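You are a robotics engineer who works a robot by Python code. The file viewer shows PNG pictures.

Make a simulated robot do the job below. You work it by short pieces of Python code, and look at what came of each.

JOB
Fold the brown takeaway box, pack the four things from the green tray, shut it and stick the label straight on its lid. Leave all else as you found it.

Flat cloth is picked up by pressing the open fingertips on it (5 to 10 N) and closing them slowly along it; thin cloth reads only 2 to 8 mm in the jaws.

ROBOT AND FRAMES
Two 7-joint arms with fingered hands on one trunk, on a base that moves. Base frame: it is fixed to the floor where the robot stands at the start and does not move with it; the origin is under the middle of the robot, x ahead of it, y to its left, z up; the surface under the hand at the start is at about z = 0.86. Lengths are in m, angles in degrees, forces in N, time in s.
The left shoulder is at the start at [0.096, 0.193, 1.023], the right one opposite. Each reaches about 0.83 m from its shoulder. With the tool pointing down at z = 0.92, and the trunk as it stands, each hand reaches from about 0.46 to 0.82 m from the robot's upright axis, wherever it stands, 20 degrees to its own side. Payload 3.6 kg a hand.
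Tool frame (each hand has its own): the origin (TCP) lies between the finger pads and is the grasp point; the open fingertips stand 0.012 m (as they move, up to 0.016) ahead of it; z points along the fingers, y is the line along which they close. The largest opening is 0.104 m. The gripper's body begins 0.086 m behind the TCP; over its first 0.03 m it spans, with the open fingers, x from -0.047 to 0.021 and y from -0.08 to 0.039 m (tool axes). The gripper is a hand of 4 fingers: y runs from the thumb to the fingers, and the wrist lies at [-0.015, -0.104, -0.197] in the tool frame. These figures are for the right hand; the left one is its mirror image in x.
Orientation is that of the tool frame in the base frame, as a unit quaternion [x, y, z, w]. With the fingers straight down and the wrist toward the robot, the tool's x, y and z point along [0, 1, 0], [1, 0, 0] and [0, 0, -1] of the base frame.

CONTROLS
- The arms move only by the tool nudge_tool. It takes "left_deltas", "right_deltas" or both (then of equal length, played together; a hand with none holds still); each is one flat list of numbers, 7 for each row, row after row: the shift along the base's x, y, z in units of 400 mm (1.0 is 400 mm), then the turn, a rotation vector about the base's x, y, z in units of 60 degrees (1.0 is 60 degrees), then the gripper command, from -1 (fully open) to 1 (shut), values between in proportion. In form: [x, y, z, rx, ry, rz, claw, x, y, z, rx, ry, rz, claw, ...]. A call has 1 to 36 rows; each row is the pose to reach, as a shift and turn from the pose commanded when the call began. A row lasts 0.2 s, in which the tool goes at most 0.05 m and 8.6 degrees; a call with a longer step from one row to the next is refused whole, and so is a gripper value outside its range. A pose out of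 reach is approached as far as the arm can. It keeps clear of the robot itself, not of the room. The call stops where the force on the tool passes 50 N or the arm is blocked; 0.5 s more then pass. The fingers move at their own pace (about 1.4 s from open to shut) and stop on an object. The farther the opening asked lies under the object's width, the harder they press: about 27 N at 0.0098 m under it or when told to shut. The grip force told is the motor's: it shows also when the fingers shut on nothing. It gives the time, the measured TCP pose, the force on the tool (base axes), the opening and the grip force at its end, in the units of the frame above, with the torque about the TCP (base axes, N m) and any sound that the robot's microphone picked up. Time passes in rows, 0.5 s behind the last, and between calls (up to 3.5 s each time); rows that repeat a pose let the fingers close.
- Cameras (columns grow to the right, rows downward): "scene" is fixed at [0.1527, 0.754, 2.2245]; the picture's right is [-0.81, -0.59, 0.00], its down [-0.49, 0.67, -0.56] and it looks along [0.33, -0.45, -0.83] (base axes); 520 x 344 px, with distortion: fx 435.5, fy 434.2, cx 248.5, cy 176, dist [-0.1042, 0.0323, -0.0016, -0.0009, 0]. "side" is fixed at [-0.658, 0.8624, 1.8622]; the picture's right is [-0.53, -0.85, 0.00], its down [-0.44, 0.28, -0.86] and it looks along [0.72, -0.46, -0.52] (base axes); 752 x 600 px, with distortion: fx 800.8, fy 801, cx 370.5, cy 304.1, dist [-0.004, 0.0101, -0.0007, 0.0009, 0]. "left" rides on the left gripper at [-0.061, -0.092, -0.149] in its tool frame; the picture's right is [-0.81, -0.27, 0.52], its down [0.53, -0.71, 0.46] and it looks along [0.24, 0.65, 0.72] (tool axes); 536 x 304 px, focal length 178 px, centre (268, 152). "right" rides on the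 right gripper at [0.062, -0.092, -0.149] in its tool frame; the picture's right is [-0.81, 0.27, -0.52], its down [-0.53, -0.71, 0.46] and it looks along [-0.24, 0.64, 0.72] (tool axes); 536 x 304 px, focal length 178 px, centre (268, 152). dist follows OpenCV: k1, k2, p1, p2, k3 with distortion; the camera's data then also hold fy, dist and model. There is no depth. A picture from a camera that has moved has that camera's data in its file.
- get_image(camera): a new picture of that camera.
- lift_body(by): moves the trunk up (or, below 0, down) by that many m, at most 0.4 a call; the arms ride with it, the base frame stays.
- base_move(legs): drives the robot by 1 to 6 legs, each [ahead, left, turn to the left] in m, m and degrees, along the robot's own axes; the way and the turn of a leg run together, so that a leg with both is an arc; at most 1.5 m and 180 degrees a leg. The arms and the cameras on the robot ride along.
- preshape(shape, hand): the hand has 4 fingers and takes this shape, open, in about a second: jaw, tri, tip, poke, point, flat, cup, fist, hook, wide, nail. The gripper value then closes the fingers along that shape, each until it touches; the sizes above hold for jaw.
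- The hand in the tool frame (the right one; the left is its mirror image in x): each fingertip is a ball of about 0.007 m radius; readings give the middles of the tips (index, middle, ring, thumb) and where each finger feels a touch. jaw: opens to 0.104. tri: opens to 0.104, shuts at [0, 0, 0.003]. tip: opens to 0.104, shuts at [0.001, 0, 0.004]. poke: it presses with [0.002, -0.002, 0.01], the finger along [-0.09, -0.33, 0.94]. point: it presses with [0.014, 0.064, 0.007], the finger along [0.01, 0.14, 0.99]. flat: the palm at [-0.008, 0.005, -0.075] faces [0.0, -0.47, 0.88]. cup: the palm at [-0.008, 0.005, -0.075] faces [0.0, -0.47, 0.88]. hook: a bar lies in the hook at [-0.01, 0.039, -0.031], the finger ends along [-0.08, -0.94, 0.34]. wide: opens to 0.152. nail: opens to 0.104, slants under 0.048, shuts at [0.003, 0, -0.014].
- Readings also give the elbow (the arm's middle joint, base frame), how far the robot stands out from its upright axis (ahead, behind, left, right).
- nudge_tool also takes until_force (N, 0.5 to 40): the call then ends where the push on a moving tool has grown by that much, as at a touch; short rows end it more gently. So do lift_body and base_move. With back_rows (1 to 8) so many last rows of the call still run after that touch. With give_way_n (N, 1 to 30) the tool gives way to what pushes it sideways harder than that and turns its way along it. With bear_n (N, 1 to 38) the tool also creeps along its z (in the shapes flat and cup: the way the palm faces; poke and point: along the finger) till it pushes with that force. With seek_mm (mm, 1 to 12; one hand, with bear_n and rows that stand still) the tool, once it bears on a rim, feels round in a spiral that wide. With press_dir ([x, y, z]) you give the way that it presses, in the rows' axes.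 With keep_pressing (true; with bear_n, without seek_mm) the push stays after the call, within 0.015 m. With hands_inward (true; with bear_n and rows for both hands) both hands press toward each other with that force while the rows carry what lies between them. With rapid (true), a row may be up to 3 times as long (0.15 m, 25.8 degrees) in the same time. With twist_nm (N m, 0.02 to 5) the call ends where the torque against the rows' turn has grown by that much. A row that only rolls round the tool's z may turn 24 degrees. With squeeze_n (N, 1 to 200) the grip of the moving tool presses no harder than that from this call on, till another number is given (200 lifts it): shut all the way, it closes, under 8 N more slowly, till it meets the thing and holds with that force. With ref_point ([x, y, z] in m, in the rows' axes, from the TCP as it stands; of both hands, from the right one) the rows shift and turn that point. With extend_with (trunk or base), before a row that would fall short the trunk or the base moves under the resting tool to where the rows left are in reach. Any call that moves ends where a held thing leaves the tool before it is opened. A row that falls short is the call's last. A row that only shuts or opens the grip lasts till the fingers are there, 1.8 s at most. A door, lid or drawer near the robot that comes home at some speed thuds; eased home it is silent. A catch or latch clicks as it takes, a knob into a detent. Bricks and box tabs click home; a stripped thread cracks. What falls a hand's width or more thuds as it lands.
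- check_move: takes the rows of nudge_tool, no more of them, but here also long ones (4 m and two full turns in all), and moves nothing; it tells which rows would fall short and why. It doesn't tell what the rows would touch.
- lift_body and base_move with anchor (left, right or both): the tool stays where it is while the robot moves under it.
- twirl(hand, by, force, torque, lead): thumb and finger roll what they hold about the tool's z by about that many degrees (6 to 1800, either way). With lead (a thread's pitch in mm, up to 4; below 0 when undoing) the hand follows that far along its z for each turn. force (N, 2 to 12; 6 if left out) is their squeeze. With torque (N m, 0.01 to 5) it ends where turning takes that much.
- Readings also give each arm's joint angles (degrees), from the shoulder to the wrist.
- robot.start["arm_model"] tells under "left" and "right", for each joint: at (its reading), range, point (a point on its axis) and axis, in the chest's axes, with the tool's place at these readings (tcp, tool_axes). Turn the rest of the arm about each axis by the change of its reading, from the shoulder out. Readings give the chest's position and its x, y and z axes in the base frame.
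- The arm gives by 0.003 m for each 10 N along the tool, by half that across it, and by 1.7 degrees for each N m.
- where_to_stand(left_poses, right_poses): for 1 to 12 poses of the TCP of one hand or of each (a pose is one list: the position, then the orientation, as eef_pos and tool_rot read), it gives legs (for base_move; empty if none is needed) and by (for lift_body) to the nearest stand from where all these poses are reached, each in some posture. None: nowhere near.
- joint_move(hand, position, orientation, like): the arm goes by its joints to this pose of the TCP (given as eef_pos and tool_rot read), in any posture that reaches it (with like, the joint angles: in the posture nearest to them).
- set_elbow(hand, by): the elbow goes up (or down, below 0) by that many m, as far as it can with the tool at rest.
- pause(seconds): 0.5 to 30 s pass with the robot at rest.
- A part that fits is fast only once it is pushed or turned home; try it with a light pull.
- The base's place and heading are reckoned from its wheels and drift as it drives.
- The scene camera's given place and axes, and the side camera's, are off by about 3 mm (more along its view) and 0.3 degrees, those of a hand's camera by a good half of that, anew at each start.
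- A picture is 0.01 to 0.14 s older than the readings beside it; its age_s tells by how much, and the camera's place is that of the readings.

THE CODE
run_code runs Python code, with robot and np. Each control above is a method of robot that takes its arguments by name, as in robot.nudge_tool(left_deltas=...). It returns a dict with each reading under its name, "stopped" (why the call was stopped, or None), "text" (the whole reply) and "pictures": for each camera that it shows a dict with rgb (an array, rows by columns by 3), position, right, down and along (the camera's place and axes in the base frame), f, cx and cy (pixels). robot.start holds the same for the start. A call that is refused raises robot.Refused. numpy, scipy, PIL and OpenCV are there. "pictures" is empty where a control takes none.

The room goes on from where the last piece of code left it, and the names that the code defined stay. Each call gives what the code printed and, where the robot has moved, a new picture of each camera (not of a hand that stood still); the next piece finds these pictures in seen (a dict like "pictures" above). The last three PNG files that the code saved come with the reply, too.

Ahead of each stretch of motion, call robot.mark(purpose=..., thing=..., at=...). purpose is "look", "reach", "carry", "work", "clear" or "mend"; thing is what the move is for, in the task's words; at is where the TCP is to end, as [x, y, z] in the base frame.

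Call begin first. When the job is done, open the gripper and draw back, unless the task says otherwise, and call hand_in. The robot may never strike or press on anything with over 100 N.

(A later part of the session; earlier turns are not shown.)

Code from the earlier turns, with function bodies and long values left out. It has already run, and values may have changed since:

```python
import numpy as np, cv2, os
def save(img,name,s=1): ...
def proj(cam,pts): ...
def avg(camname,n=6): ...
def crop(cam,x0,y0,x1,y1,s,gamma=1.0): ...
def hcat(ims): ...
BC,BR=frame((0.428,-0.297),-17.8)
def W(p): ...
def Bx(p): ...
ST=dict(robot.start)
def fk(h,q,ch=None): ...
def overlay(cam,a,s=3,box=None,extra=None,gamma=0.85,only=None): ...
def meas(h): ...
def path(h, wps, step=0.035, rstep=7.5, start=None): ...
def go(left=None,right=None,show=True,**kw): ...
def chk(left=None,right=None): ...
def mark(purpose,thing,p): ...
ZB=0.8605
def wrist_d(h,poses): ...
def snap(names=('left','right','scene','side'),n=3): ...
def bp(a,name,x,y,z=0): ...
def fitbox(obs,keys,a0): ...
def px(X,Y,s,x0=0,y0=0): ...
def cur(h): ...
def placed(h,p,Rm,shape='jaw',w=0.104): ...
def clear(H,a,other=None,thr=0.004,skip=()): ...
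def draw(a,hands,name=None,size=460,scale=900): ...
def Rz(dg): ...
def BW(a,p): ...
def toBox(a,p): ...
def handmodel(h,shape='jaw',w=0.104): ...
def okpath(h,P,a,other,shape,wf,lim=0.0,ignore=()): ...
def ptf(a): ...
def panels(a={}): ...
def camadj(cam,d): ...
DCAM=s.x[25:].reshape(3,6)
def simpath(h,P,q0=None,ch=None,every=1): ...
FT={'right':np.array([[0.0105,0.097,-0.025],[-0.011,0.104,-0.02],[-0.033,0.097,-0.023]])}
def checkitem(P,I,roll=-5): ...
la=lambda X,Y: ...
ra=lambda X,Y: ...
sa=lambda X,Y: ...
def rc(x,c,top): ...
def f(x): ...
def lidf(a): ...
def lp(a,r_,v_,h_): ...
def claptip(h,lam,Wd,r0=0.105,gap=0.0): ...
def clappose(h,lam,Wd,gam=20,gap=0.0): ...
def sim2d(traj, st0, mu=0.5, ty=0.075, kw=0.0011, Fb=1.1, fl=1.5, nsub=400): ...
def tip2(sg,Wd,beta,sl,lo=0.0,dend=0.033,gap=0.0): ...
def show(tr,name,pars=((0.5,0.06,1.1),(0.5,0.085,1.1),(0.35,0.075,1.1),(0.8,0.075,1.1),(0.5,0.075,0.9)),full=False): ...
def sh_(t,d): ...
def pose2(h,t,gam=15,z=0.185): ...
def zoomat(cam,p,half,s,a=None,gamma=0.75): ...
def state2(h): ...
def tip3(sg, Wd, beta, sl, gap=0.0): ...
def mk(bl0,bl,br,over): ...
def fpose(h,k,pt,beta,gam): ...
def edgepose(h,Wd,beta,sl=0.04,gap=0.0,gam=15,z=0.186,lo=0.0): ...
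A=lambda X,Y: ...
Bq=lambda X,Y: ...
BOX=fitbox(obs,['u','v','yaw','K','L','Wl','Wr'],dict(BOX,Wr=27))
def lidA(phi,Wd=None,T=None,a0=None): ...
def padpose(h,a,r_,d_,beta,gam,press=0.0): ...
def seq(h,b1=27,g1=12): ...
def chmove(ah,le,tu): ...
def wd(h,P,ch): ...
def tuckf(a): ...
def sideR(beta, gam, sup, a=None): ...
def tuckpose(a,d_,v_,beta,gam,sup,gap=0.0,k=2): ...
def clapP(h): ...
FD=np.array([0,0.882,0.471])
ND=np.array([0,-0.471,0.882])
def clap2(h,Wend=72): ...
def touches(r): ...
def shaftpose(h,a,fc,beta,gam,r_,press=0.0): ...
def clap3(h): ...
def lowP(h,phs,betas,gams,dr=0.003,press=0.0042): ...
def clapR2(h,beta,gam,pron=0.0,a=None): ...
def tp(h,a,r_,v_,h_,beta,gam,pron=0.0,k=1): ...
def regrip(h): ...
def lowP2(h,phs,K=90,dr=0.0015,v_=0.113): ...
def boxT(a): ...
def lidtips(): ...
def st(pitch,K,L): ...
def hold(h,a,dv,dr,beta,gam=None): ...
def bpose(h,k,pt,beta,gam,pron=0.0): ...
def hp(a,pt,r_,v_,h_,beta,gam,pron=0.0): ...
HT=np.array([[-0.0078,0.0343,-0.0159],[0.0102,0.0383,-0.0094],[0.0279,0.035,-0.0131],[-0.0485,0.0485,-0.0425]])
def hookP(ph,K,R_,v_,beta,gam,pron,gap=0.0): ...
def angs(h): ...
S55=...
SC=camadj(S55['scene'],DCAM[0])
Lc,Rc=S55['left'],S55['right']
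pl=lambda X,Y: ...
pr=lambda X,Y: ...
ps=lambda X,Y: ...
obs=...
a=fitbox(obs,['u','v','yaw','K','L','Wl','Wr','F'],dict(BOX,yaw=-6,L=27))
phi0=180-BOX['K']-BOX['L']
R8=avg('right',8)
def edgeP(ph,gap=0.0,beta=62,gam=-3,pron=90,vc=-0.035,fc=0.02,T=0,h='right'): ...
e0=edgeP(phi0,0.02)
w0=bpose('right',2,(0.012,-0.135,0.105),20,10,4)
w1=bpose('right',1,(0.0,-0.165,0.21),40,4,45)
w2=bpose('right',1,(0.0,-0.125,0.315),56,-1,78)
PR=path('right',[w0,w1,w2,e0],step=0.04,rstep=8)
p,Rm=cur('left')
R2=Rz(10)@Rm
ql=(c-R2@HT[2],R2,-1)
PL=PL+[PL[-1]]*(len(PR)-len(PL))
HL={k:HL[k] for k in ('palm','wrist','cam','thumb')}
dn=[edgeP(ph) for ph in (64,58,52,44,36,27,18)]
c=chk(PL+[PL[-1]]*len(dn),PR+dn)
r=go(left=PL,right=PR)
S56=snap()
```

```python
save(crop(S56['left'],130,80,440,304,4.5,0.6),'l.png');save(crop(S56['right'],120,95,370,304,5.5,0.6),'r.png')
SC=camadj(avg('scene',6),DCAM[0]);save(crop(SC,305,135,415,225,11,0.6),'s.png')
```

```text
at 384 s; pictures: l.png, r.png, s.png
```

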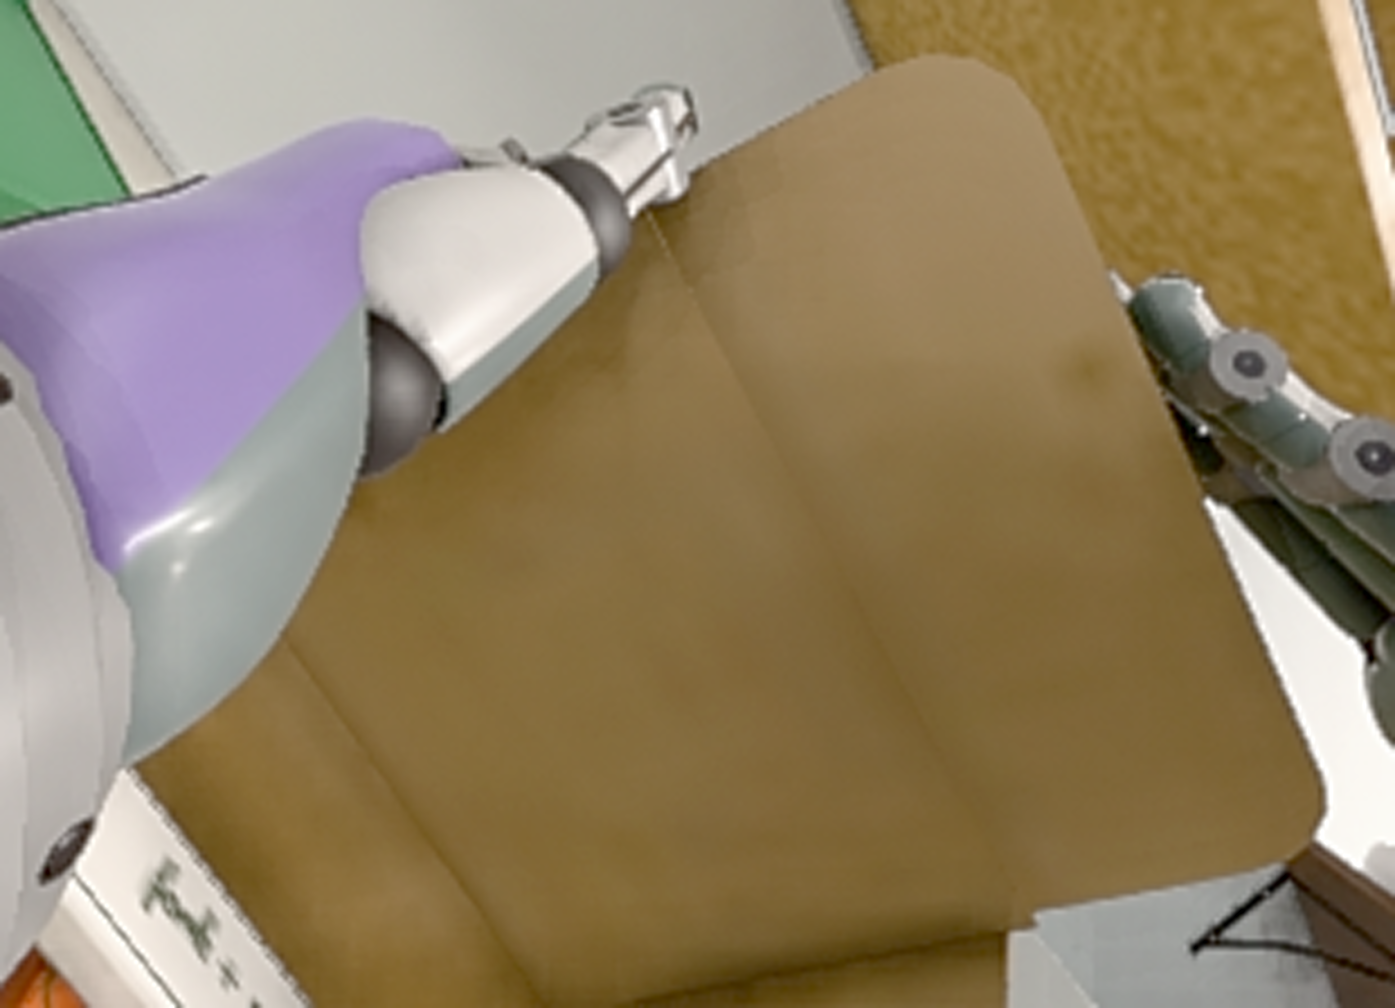

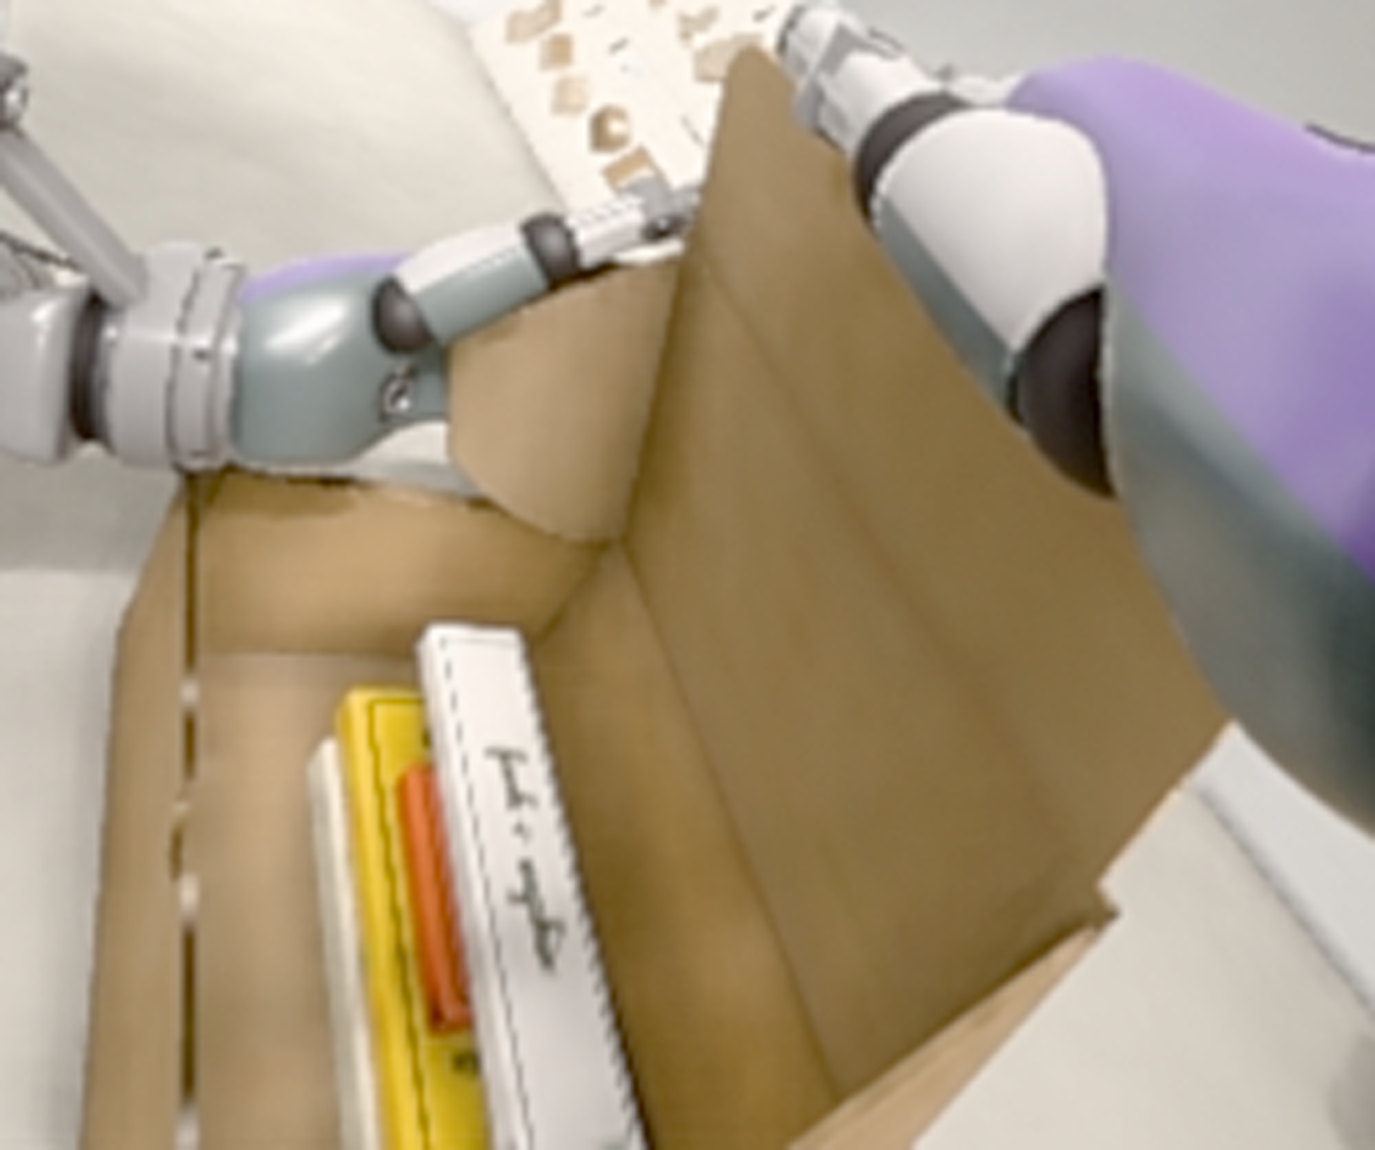

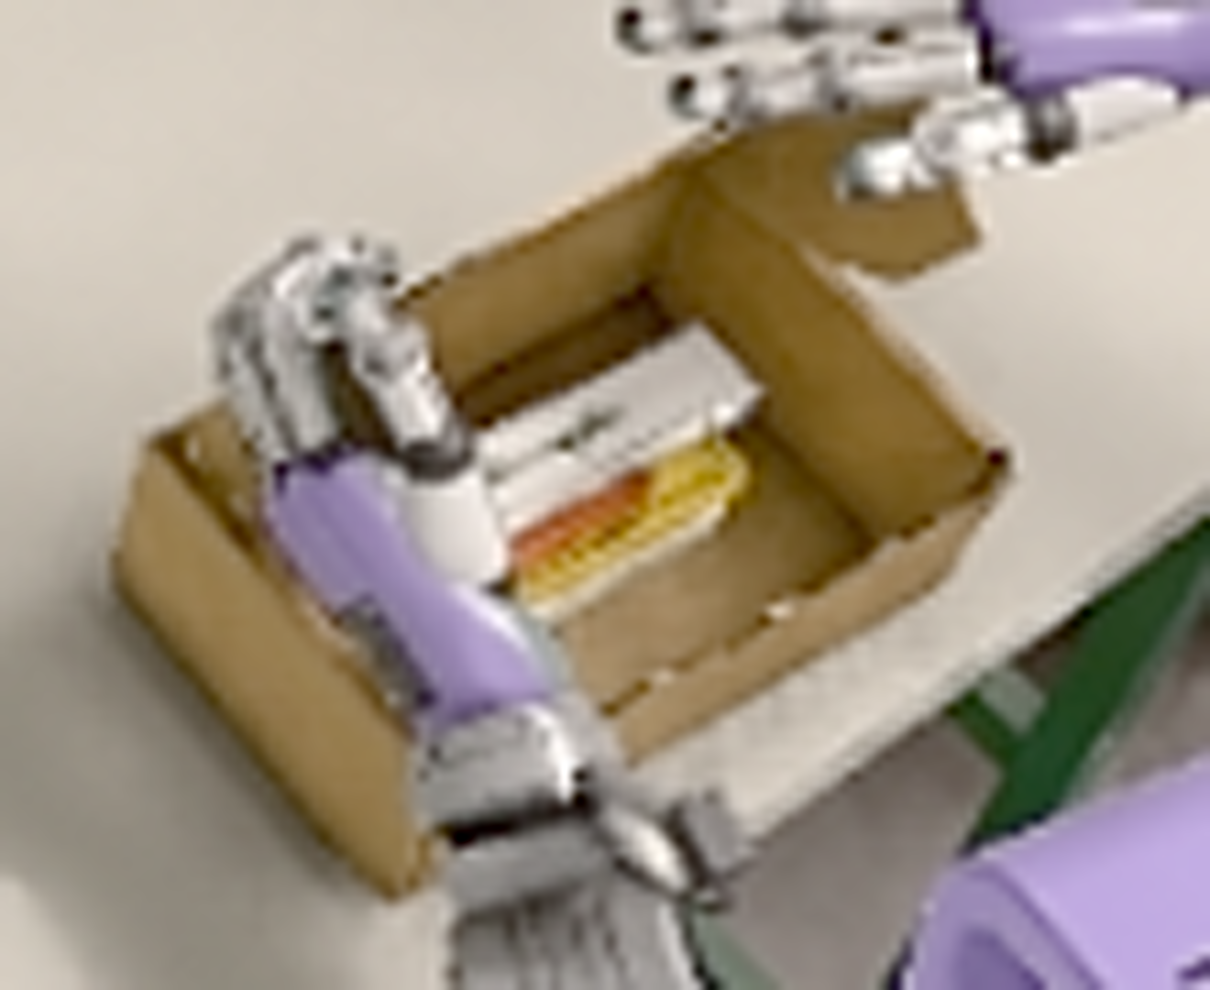

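```python
Lc,Rc=S56['left'],S56['right']
obs=[(Lc,'L',(0.308,-0.11),px(1033,925,4.5,130,80)),
(Rc,'L',(0.308,-0.11),px(1118,912,5.5,120,95)),(Rc,'L',(0.158,0.11),px(622,540,5.5,120,95)),(Rc,'Wl',(0.224,0.181),px(450,455,5.5,120,95)),
(Rc,'floor',(0.0745,0.111),px(535,645,5.5,120,95)),(Rc,'floor',(-0.078,0.121),px(118,630,5.5,120,95)),
(SC,'floor',(0.078,0.121),px(110,570,11,305,135)),(SC,'floor',(-0.078,0.121),px(395,900,11,305,135)),(SC,'floor',(-0.078,-0.121),px(940,580,11,305,135)),
(SC,'F',(-0.158,-0.118),px(1010,468,11,305,135)),(SC,'K',(0.158,0.118),px(150,438,11,305,135)),(SC,'Wr',(0.277,-0.181),px(982,240,11,305,135)),(SC,'Wr',(0.224,-0.181),px(897,283,11,305,135))]
print(list(ptf(BOX).keys()))
a=fitbox(obs,['u','v','yaw','K','L','Wr','Wl','F'],BOX)
print(180-a['K']-a['L'])
save(overlay(SC,a,9,(295,115,415,235)),'a.png')
save(overlay(Rc,a,2.5),'b.png')
save(overlay(Lc,a,2.5),'c.png')
```

```text
['floor', 'F', 'K', 'L', 'T', 'EFl', 'EKl', 'Wl', 'Ol', 'Nl', 'EFr', 'EKr', 'Wr', 'Or', 'Nr']
{'u': -0.1071, 'v': 0.071, 'yaw': -3.2352, 'K': 92.6153, 'L': 23.2634, 'Wr': 86.2054, 'Wl': 93.0449, 'F': 83.6265} res [-0.7  0.4  0.  -0.6  0.4 -0.7 -0.2  0.1 -1.4  3.3  1.  -0.4 -0.3  0.2  0.1  1.  -0.3 -0.2  0.3 -0.3  0.7  0.6  0.2  0.2 -0.2 -0.2]
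64.12132531078515
at 384 s; pictures: a.png, b.png, c.png
```

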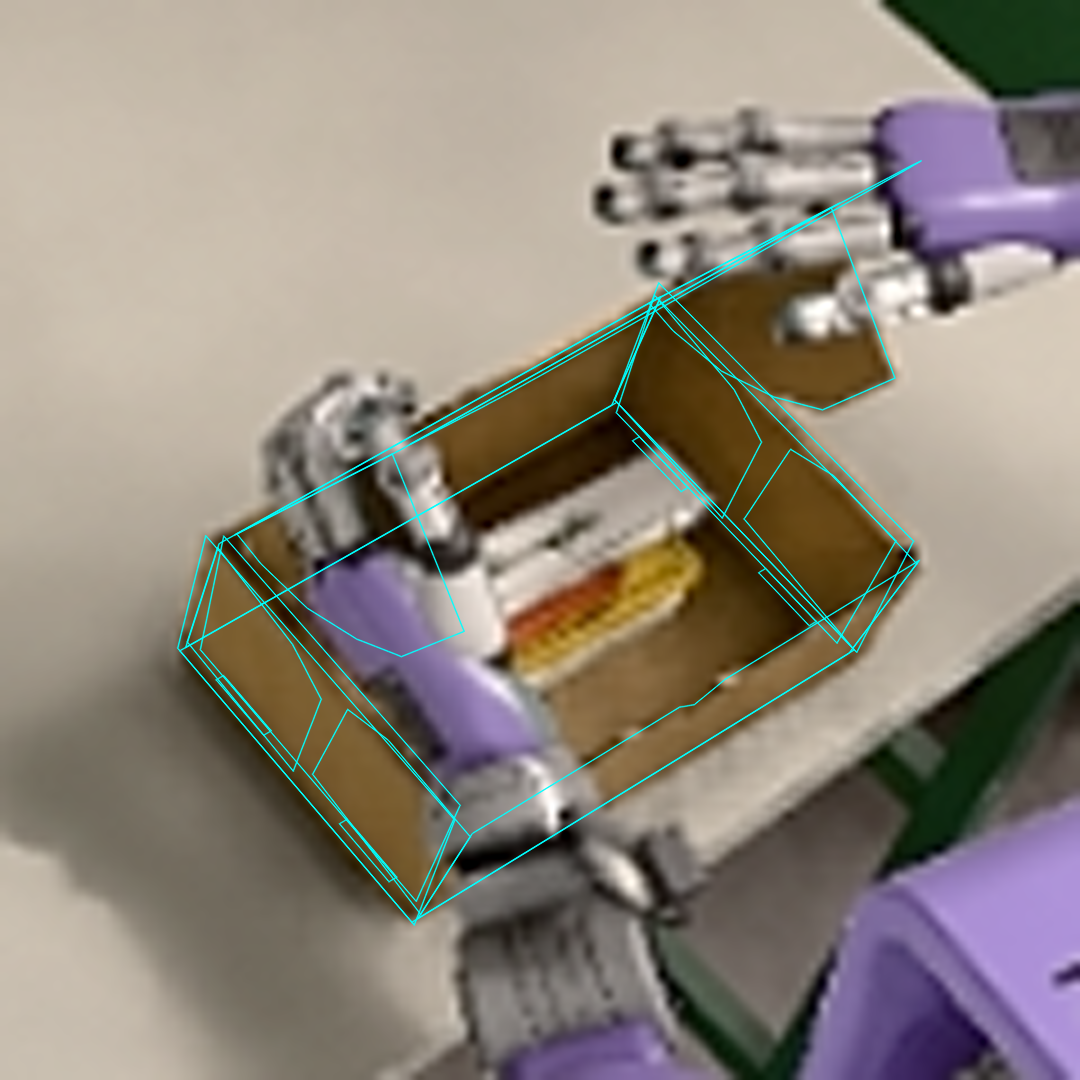

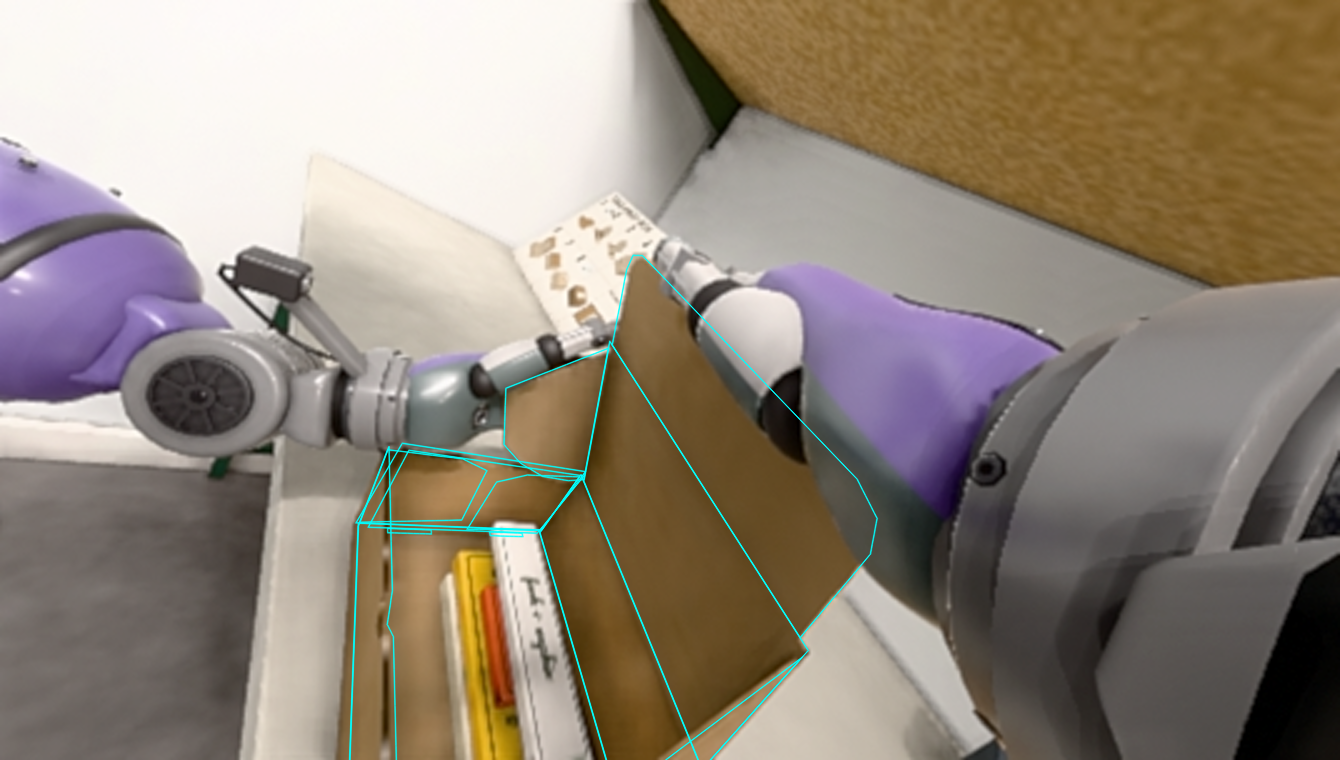

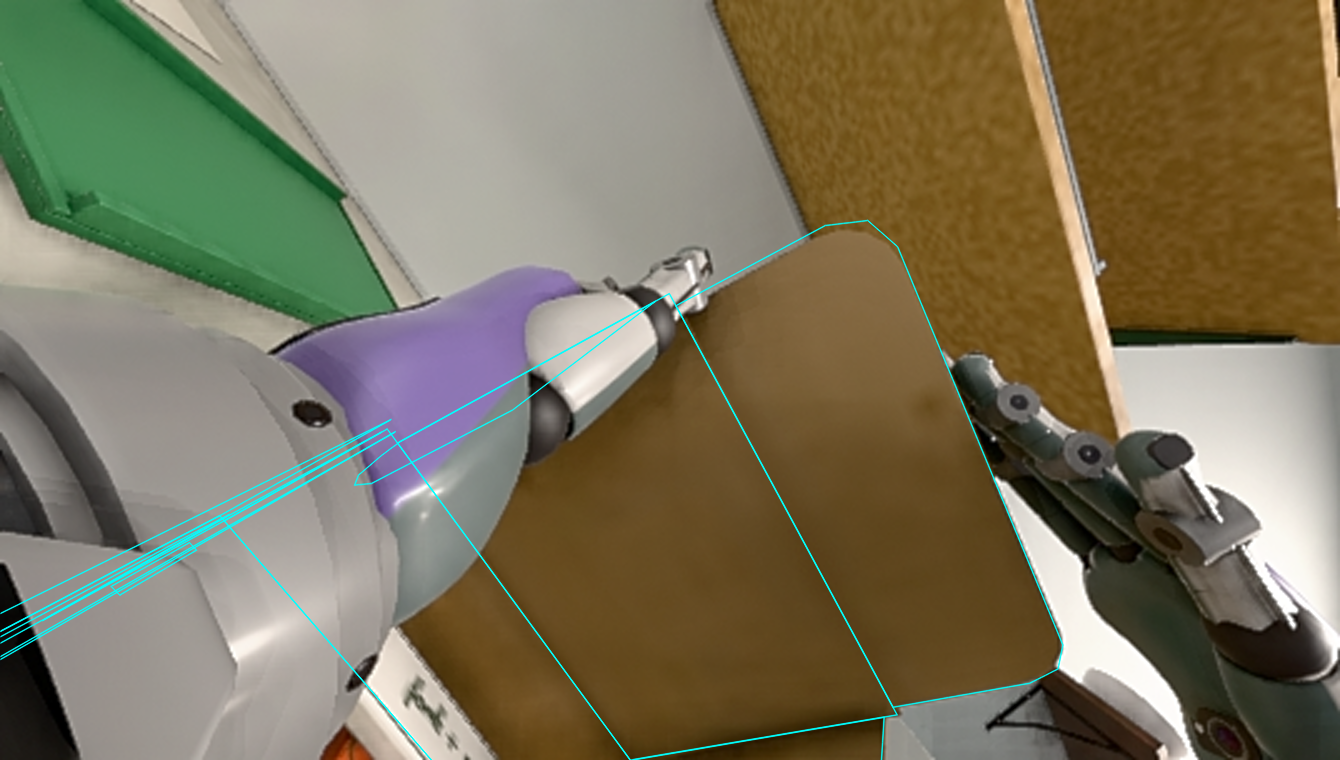

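```python
BOX.update(a)
for n in ['Wr','Wl','Or','Nr']:
    print(n);print(np.array([toBox(BOX,p) if toBox.__code__.co_argcount==2 else toBox(p) for p in panels(BOX)[n]]).round(4))
SC=avg('scene',8);SD=avg('side',8);RC=avg('right',6)
save(crop(SC,355,135,415,195,18,0.7),'a.png')
save(crop(RC,230,220,400,304,7,0.7),'b.png')
uv=proj(SD,W(BW(BOX,[0,-0.11,0.1])));print(uv)
save(hcat([crop(SD,int(uv[0])-50,int(uv[1])-50,int(uv[0])+50,int(uv[1])+50,7,0.7),overlay(SD,BOX,7,(int(uv[0])-50,int(uv[1])-50,int(uv[0])+50,int(uv[1])+50))]),'c.png')
```

```text
Wr
[[ 0.0719 -0.11    0.0832]
 [ 0.0567 -0.111   0.0803]
 [ 0.029  -0.1126  0.0824]
 [ 0.0024 -0.1138  0.0939]
 [-0.0198 -0.1147  0.1099]
 [-0.0429 -0.1147  0.1576]
 [ 0.0099 -0.11    0.211 ]]
Wl
[[ 0.0719  0.11    0.0832]
 [ 0.0567  0.1092  0.0803]
 [ 0.029   0.1079  0.0824]
 [ 0.0023  0.1069  0.0939]
 [-0.0198  0.1062  0.1099]
 [-0.0429  0.1062  0.1575]
 [ 0.0099  0.11    0.211 ]]
Or
[[-0.078 -0.121  0.   ]
 [-0.078 -0.121  0.083]
 [ 0.078 -0.121  0.083]
 [ 0.078 -0.121  0.   ]]
Nr
[[-0.074 -0.115  0.083]
 [-0.071 -0.115  0.003]
 [ 0.071 -0.115  0.003]
 [ 0.074 -0.115  0.083]]
[591.6173 317.3028]
at 384 s; pictures: a.png, b.png, c.png
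```

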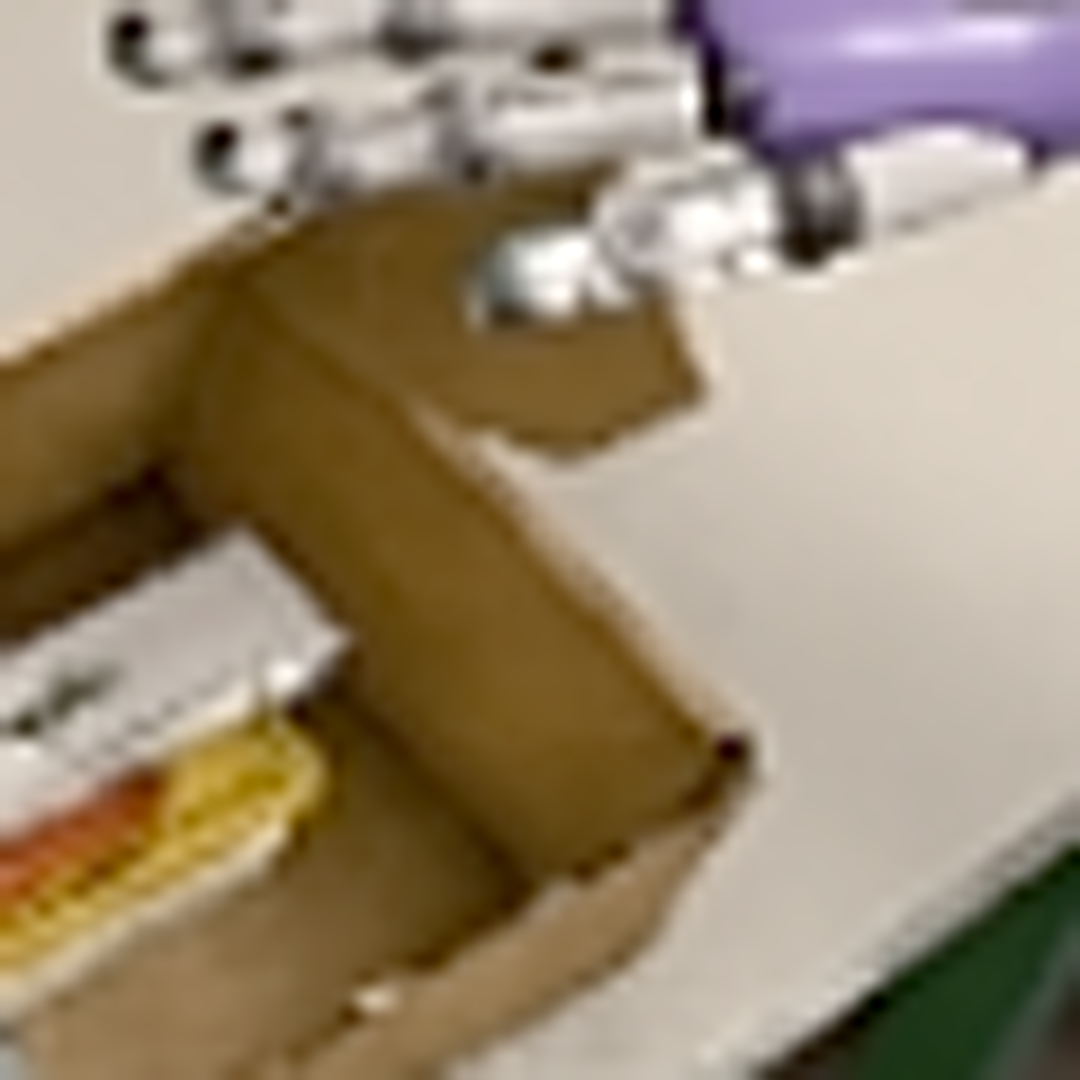

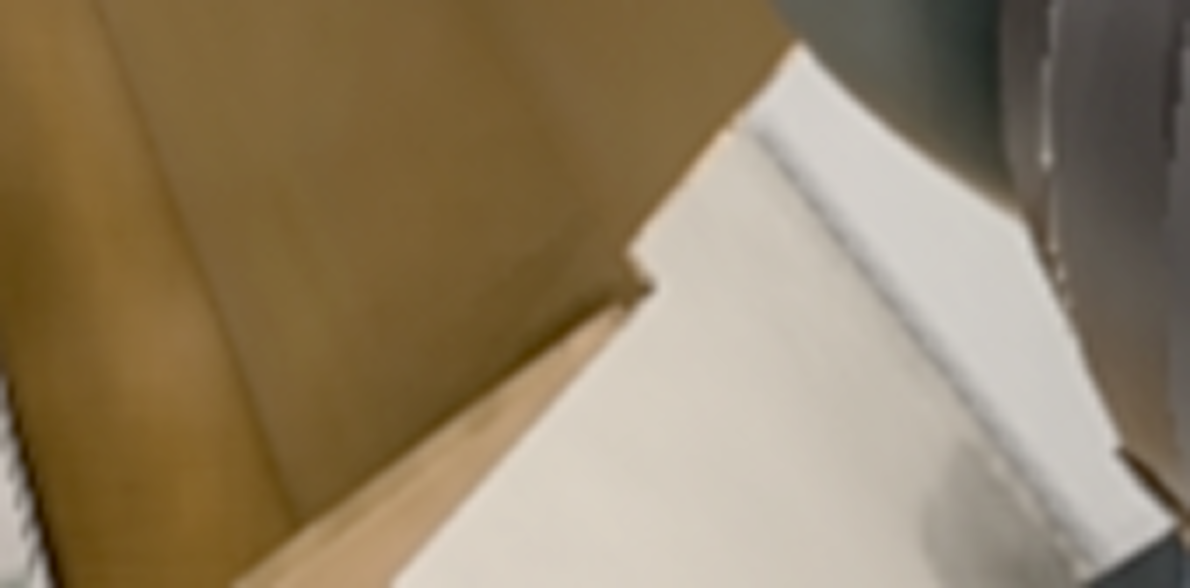

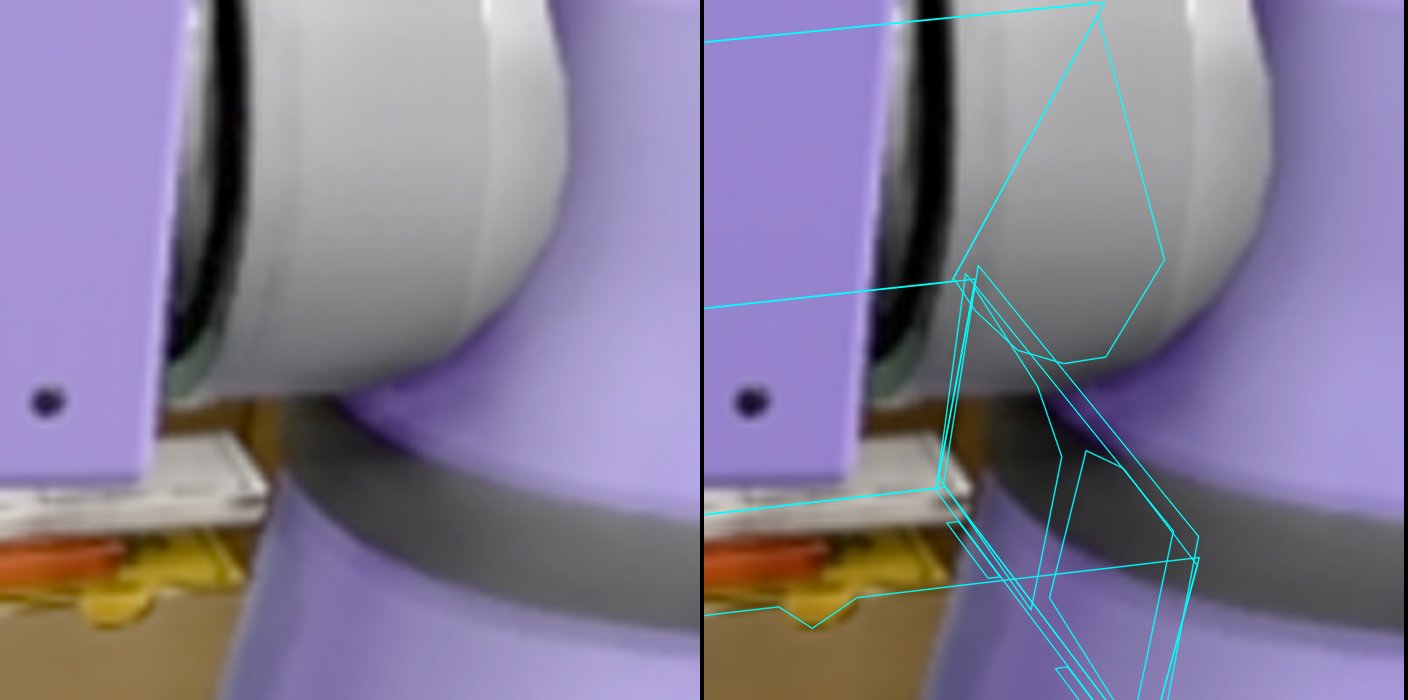

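```python
lidtips()
print(angs('left'),angs('right'))
phi0=180-BOX['K']-BOX['L']
print(cur('right')[0],edgeP(phi0,0)[0])
print(FT,HT,FD,ND)
```

```text
left [[0.1215, 0.0809, 0.014], [0.1034, 0.0771, 0.0194], [0.085, 0.0748, 0.0095], [0.1591, 0.1152, 0.0139]]
right [[0.2334, 0.03, 0.0151], [0.2266, 0.0289, 0.0395], [0.2208, 0.0084, 0.0518], [0.2562, 0.0055, -0.0274]]
(-10.4, -18.8, -10.0) (59.4, -2.7, 90.2)
[-0.1491  0.0354  1.0966] [-0.1515  0.0289  1.0765]
{'right': array([[ 0.0115,  0.0962, -0.0251],
       [-0.0105,  0.1055, -0.0195],
       [-0.0335,  0.0973, -0.0242]]), 'left': array([[-0.0115,  0.0962, -0.0251],
       [ 0.0105,  0.1055, -0.0195],
       [ 0.0335,  0.0973, -0.0242]])} [[-0.0078  0.0343 -0.0159]
 [ 0.0102  0.0383 -0.0094]
 [ 0.0279  0.035  -0.0131]
 [-0.0485  0.0485 -0.0425]] [0.    0.882 0.471] [ 0.    -0.471  0.882]
at 384 s; pictures: none, as the robot has not moved
```

```python
pl,Rl=cur('left')
for ph in (64,60,56,52,48):
    print(ph,clear(placed('left',pl,Rl,'hook',0.104),lidA(ph,Wd=89),thr=0.008))
print('out')
for dv in (0.02,0.04,0.05,0.06,0.08):
  for ph in (58,52,46):
    print(dv,ph,clear(placed('left',pl+Rz(BOX['yaw'])@[0,dv,0.0],Rl,'hook',0.104),lidA(ph,Wd=89),thr=0.008))
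draw(lidA(58,Wd=89),[placed('left',pl,Rl,'hook',0.104),placed('right',*edgeP(58)[:2],'flat',0.104)],'a.png',size=520,scale=1000);
```

```text
64 ['idx-L -7', 'idx-Wl -10', 'mid-L -8', 'mid-Wl -11', 'ring-L -10', 'ring-Wl -11', 'thumb-Wl -8', 'palm-Wl -14', 'wrist-F 6', 'wrist-Ol 8']
60 ['idx-L -8', 'idx-Wl -8', 'mid-L -10', 'mid-Wl -11', 'ring-L -6', 'ring-Wl -11', 'thumb-Wl -12', 'palm-Wl -14', 'wrist-F 6', 'wrist-Ol 8']
56 ['idx-L -6', 'idx-Wl -6', 'mid-L -9', 'mid-Wl -11', 'ring-L -9', 'ring-Wl -11', 'thumb-Wl -10', 'palm-L 8', 'palm-Wl -16', 'wrist-F 6', 'wrist-Wl 7', 'wrist-Ol 8']
52 ['idx-L -1', 'idx-Wl -1', 'mid-L -6', 'mid-Wl -7', 'ring-L -8', 'ring-Wl -11', 'thumb-Wl -10', 'palm-L 1', 'palm-Wl -16', 'wrist-F 6', 'wrist-Wl 1', 'wrist-Ol 8']
48 ['idx-L 2', 'idx-Wl 2', 'mid-L -5', 'mid-Wl -5', 'ring-L -7', 'ring-Wl -7', 'thumb-L 3', 'thumb-Wl -10', 'palm-L -3', 'palm-Wl -18', 'wrist-F 6', 'wrist-Wl -4', 'wrist-Ol 8']
out
0.02 58 ['mid-L 6', 'mid-Wl 6', 'ring-L 4', 'ring-Wl 4', 'thumb-Wl -13', 'palm-Wl 4']
0.02 52 ['ring-L 7', 'ring-Wl 7', 'thumb-Wl -12', 'palm-Wl 3']
0.02 46 ['thumb-L -2', 'thumb-T 7', 'thumb-Wl -13', 'palm-Wl 2', 'wrist-Wl 4']
0.04 58 ['thumb-Wl -12']
0.04 52 ['thumb-Wl -12']
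0.04 46 ['thumb-L -2', 'thumb-T 7', 'thumb-Wl -12']
0.05 58 ['thumb-Wl -10']
0.05 52 ['thumb-Wl -10']
0.05 46 ['thumb-L -2', 'thumb-T 7', 'thumb-Wl -12']
0.06 58 ['thumb-Wl -8']
0.06 52 ['thumb-Wl -8']
0.06 46 ['thumb-L -2', 'thumb-T 7', 'thumb-Wl -10']
0.08 58 ['thumb-Wl -7']
0.08 52 ['thumb-Wl -8']
0.08 46 ['thumb-L -2', 'thumb-T 7', 'thumb-Wl -9']
at 384 s; pictures: a.png
```

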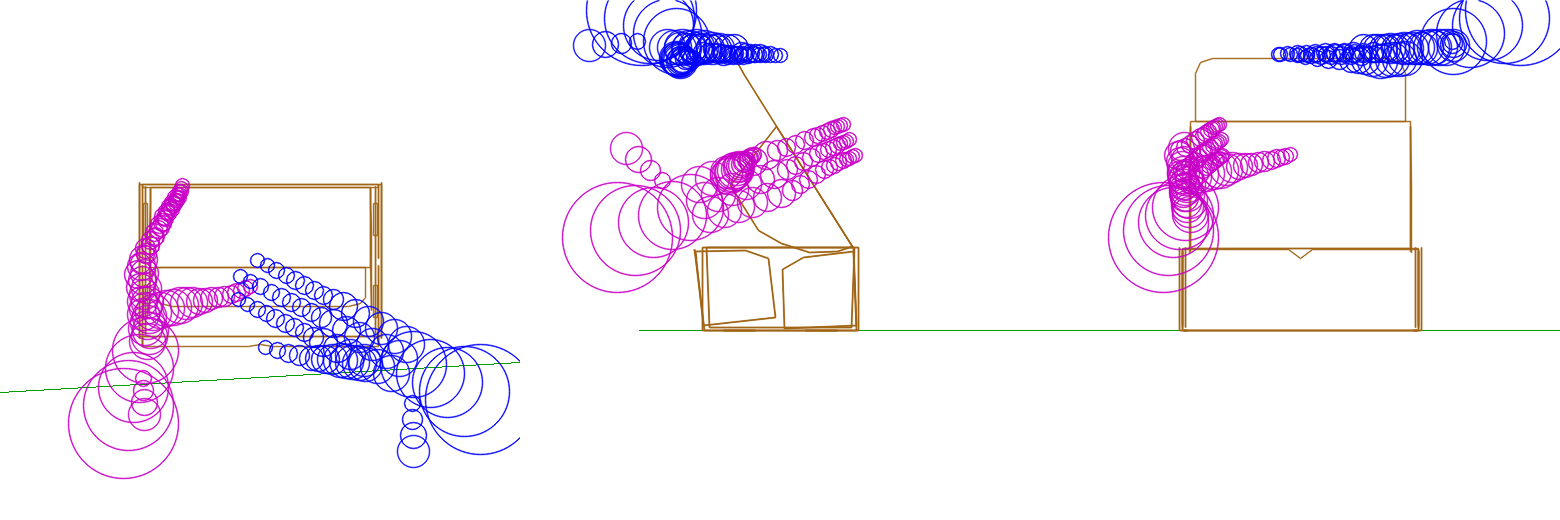

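```python
def hookH(p,Rm):
    H=placed('left',p,Rm,'flat',0.104)
    F=handmodel('left','flat',0.104)
    for k,n in enumerate(('idx','mid','ring')):
        v=F[n];base=v[0,:3];tip=HT[k];mid=base+FD*0.04+ND*0.012
        pts=np.vstack([np.linspace(base,mid,5),np.linspace(mid,tip,6)]);H[n]=np.c_[p+pts@Rm.T,np.linspace(0.0105,0.0075,11)]
    return H
print(handmodel('left','flat',0.104)['thumb'][[0,-1]],handmodel('left','flat',0.104)['idx'][[0,-1]])
for dv in (0,0.01,0.02,0.04,0.06):
  for ph in (64,58,54,50,46):
    print(dv,ph,clear(hookH(pl+Rz(BOX['yaw'])@[0,dv,0.0],Rl),lidA(ph,Wd=89),thr=0.006))
draw(lidA(58,Wd=89),[hookH(pl,Rl),placed('right',*edgeP(58)[:2],'flat',0.104)],'a.png',size=520,scale=1000);
```

```text
[[-0.008  -0.028  -0.095   0.017 ]
 [-0.04    0.055  -0.046   0.0075]] [[-0.008   0.026  -0.07    0.01  ]
 [-0.0105  0.097  -0.025   0.0075]]
0 64 ['idx-L -3', 'idx-Wl -4', 'mid-L -7', 'mid-Wl -10', 'ring-L -8', 'ring-Wl -9', 'thumb-L -1', 'thumb-T 4', 'thumb-Wl -8', 'palm-Wl -14', 'wrist-F 6']
0 58 ['idx-L -3', 'idx-Wl -3', 'mid-L -7', 'mid-Wl -9', 'ring-L -9', 'ring-Wl -9', 'thumb-L -6', 'thumb-T -0', 'thumb-Wl -8', 'palm-Wl -14', 'wrist-F 6']
0 54 ['idx-L -1', 'idx-Wl -2', 'mid-L -7', 'mid-Wl -8', 'ring-L -5', 'ring-Wl -8', 'thumb-L -8', 'thumb-T -3', 'thumb-Wl -10', 'palm-L 4', 'palm-Wl -16', 'wrist-F 6', 'wrist-Wl 4']
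0 50 ['idx-L -1', 'idx-Wl -1', 'mid-L -8', 'mid-Wl -8', 'ring-L -8', 'ring-Wl -8', 'thumb-L -12', 'thumb-T -6', 'thumb-Wl -12', 'palm-L -2', 'palm-Wl -16', 'wrist-F 6', 'wrist-Wl -2']
0 46 ['idx-L 5', 'idx-Wl 5', 'mid-L -3', 'mid-Wl -3', 'ring-L -6', 'ring-Wl -7', 'thumb-L -14', 'thumb-T -8', 'thumb-Wl -14', 'palm-L -4', 'palm-Wl -18', 'wrist-F 6', 'wrist-Wl -5']
0.01 64 ['mid-L 1', 'mid-Wl 0', 'ring-L 1', 'ring-Wl 1', 'thumb-Wl -7', 'palm-Wl -4']
0.01 58 ['mid-L 2', 'mid-Wl 1', 'ring-L 1', 'ring-Wl 1', 'thumb-L 4', 'thumb-Wl -7', 'palm-Wl -5']
0.01 54 ['mid-L 2', 'mid-Wl 2', 'ring-L 2', 'ring-Wl 2', 'thumb-L 1', 'thumb-T 6', 'thumb-Wl -7', 'palm-Wl -6']
0.01 50 ['mid-L 2', 'mid-Wl 2', 'ring-L 2', 'ring-Wl 2', 'thumb-L -3', 'thumb-T 3', 'thumb-Wl -8', 'palm-Wl -8', 'wrist-Wl 1']
0.01 46 ['mid-L 4', 'mid-Wl 4', 'ring-L 4', 'ring-Wl 3', 'thumb-L -6', 'thumb-T -1', 'thumb-Wl -9', 'palm-L 5', 'palm-Wl -8', 'wrist-Wl -2']
0.02 64 ['ring-L 4', 'ring-Wl 4', 'thumb-Wl 1']
0.02 58 ['thumb-Wl 1', 'palm-Wl 4']
0.02 54 ['thumb-Wl 1', 'palm-Wl 4']
0.02 50 ['thumb-Wl 1', 'palm-Wl 2']
0.02 46 ['thumb-L 3', 'thumb-Wl -0', 'palm-Wl 2', 'wrist-Wl 4']
0.04 64 []
0.04 58 []
0.04 54 []
0.04 50 []
0.04 46 []
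0.06 64 []
0.06 58 []
0.06 54 []
0.06 50 []
0.06 46 []
at 384 s; pictures: a.png
```

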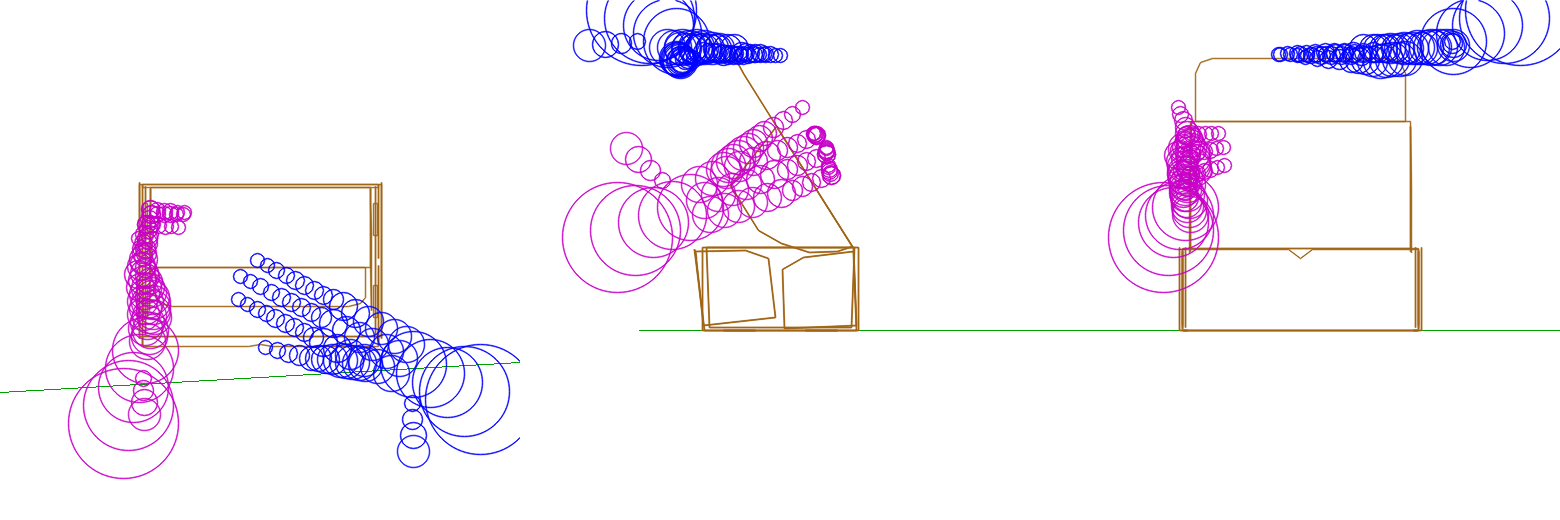

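```python
EK=dict(beta=59.5,gam=-3,pron=90,vc=-0.03)
print(edgeP(phi0,0.02,**EK)[0],cur('right')[0])
ev=Rz(BOX['yaw'])@np.array([0,1.,0])
PR=[edgeP(phi0,g,**EK) for g in (0.012,0.005,0.0)]+[edgeP(ph,-0.002*min(1,(phi0-ph)/2),**EK) for ph in (63,61.5,60,58.5,57,55.5,54)]
PL=[(pl+ev*d,Rl,-1) for d in (0,0,0,0,0,0,0.001,0.003,0.006,0.009)]
c=chk(left=PL,right=PR)
if 'every row' in c['text']:
    mark('work','box lid',PR[-1][0])
    r=go(left=PL,right=PR);touches(r)
```

```text
[-0.1516  0.0346  1.0965] [-0.1491  0.0354  1.0966]
every row is in reach
left fingertips at the last pose, as now bent (base frame): [[0.409, -0.124, 1.057], [0.419, -0.133, 1.043], [0.418, -0.134, 1.022], [0.406, -0.086, 1.09]]
right fingertips at the last pose, as now bent (base frame): [[0.311, -0.153, 1.119], [0.333, -0.163, 1.123], [0.339, -0.187, 1.123], [0.257, -0.158, 1.12]]
t 387.0 stopped: None
  left B [-0.0874  0.1254  1.0467] y [0.8  0.57 0.21] z [ 0.5  -0.81  0.3 ] F_B [ 0.3 -0.3  0.9] w 0.04 gf 0.0 q [-1.1, 5.6, -17.0, 98.2, 25.2, 26.1, 66.4]
  right B [-0.185   0.0386  1.0531] y [0.48 0.71 0.52] z [ 0.29  0.43 -0.85] F_B [ 0.6 -0.1  3. ] w 0.096 gf 0.1 q [71.1, 62.6, -86.3, 123.2, -87.3, 12.8, 153.5]
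  > right_touch: [[0.0154, 0.0913, -0.0294], -, -, -]
  > left joints allow a turn about the tool's z of: [360.0, -30.0]
  > right joints allow a turn about the tool's z of: [0.0, 0.0]
right 0 f 0.0667 n -0.0689 r,v,h [ 0.2219  0.0251 -0.0366] box [-0.057   0.0251  0.2651]
right deflection n [-4.  -0.4  0. ] x [ 1.2 -0.2  0.4]
at 387 s; pictures: scene, right, left, side
```

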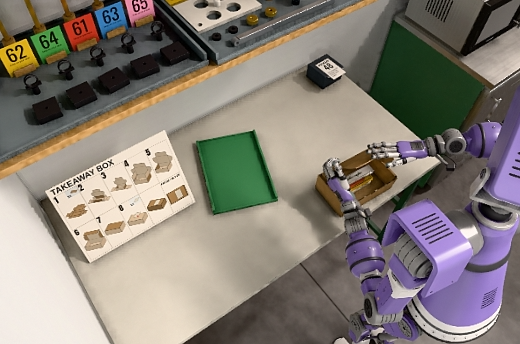

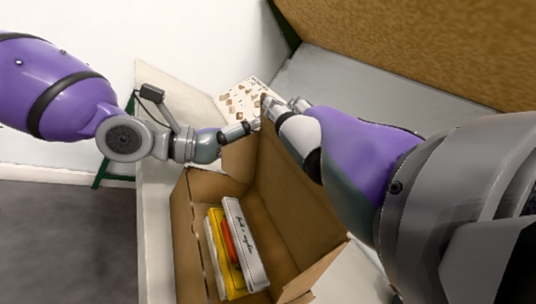

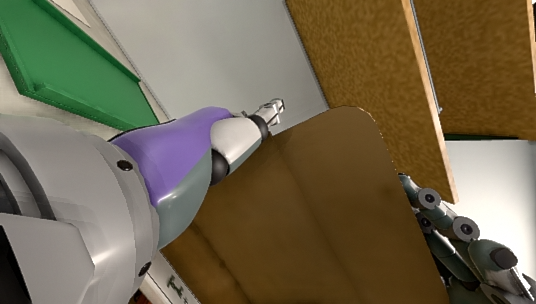

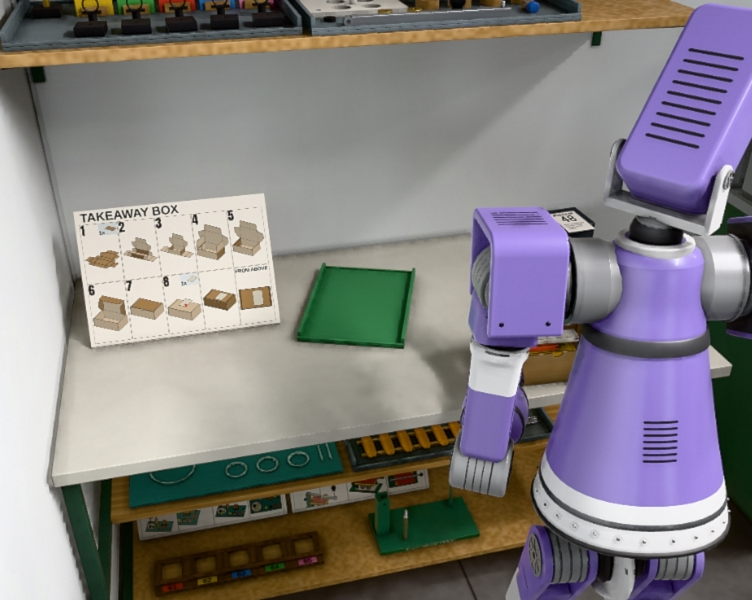

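```python
S57=dict(seen);SC=avg('scene',6)
a=lidA(55.5,Wd=88)
save(overlay(S57['right'],a,4.5,(140,84,400,304)),'a.png')
save(hcat([crop(SC,305,135,405,225,7,0.75),overlay(SC,a,7,(305,135,405,225))]),'b.png')
save(overlay(S57['left'],a,2.5),'c.png')
```

```text
at 387 s; pictures: a.png, b.png, c.png
```

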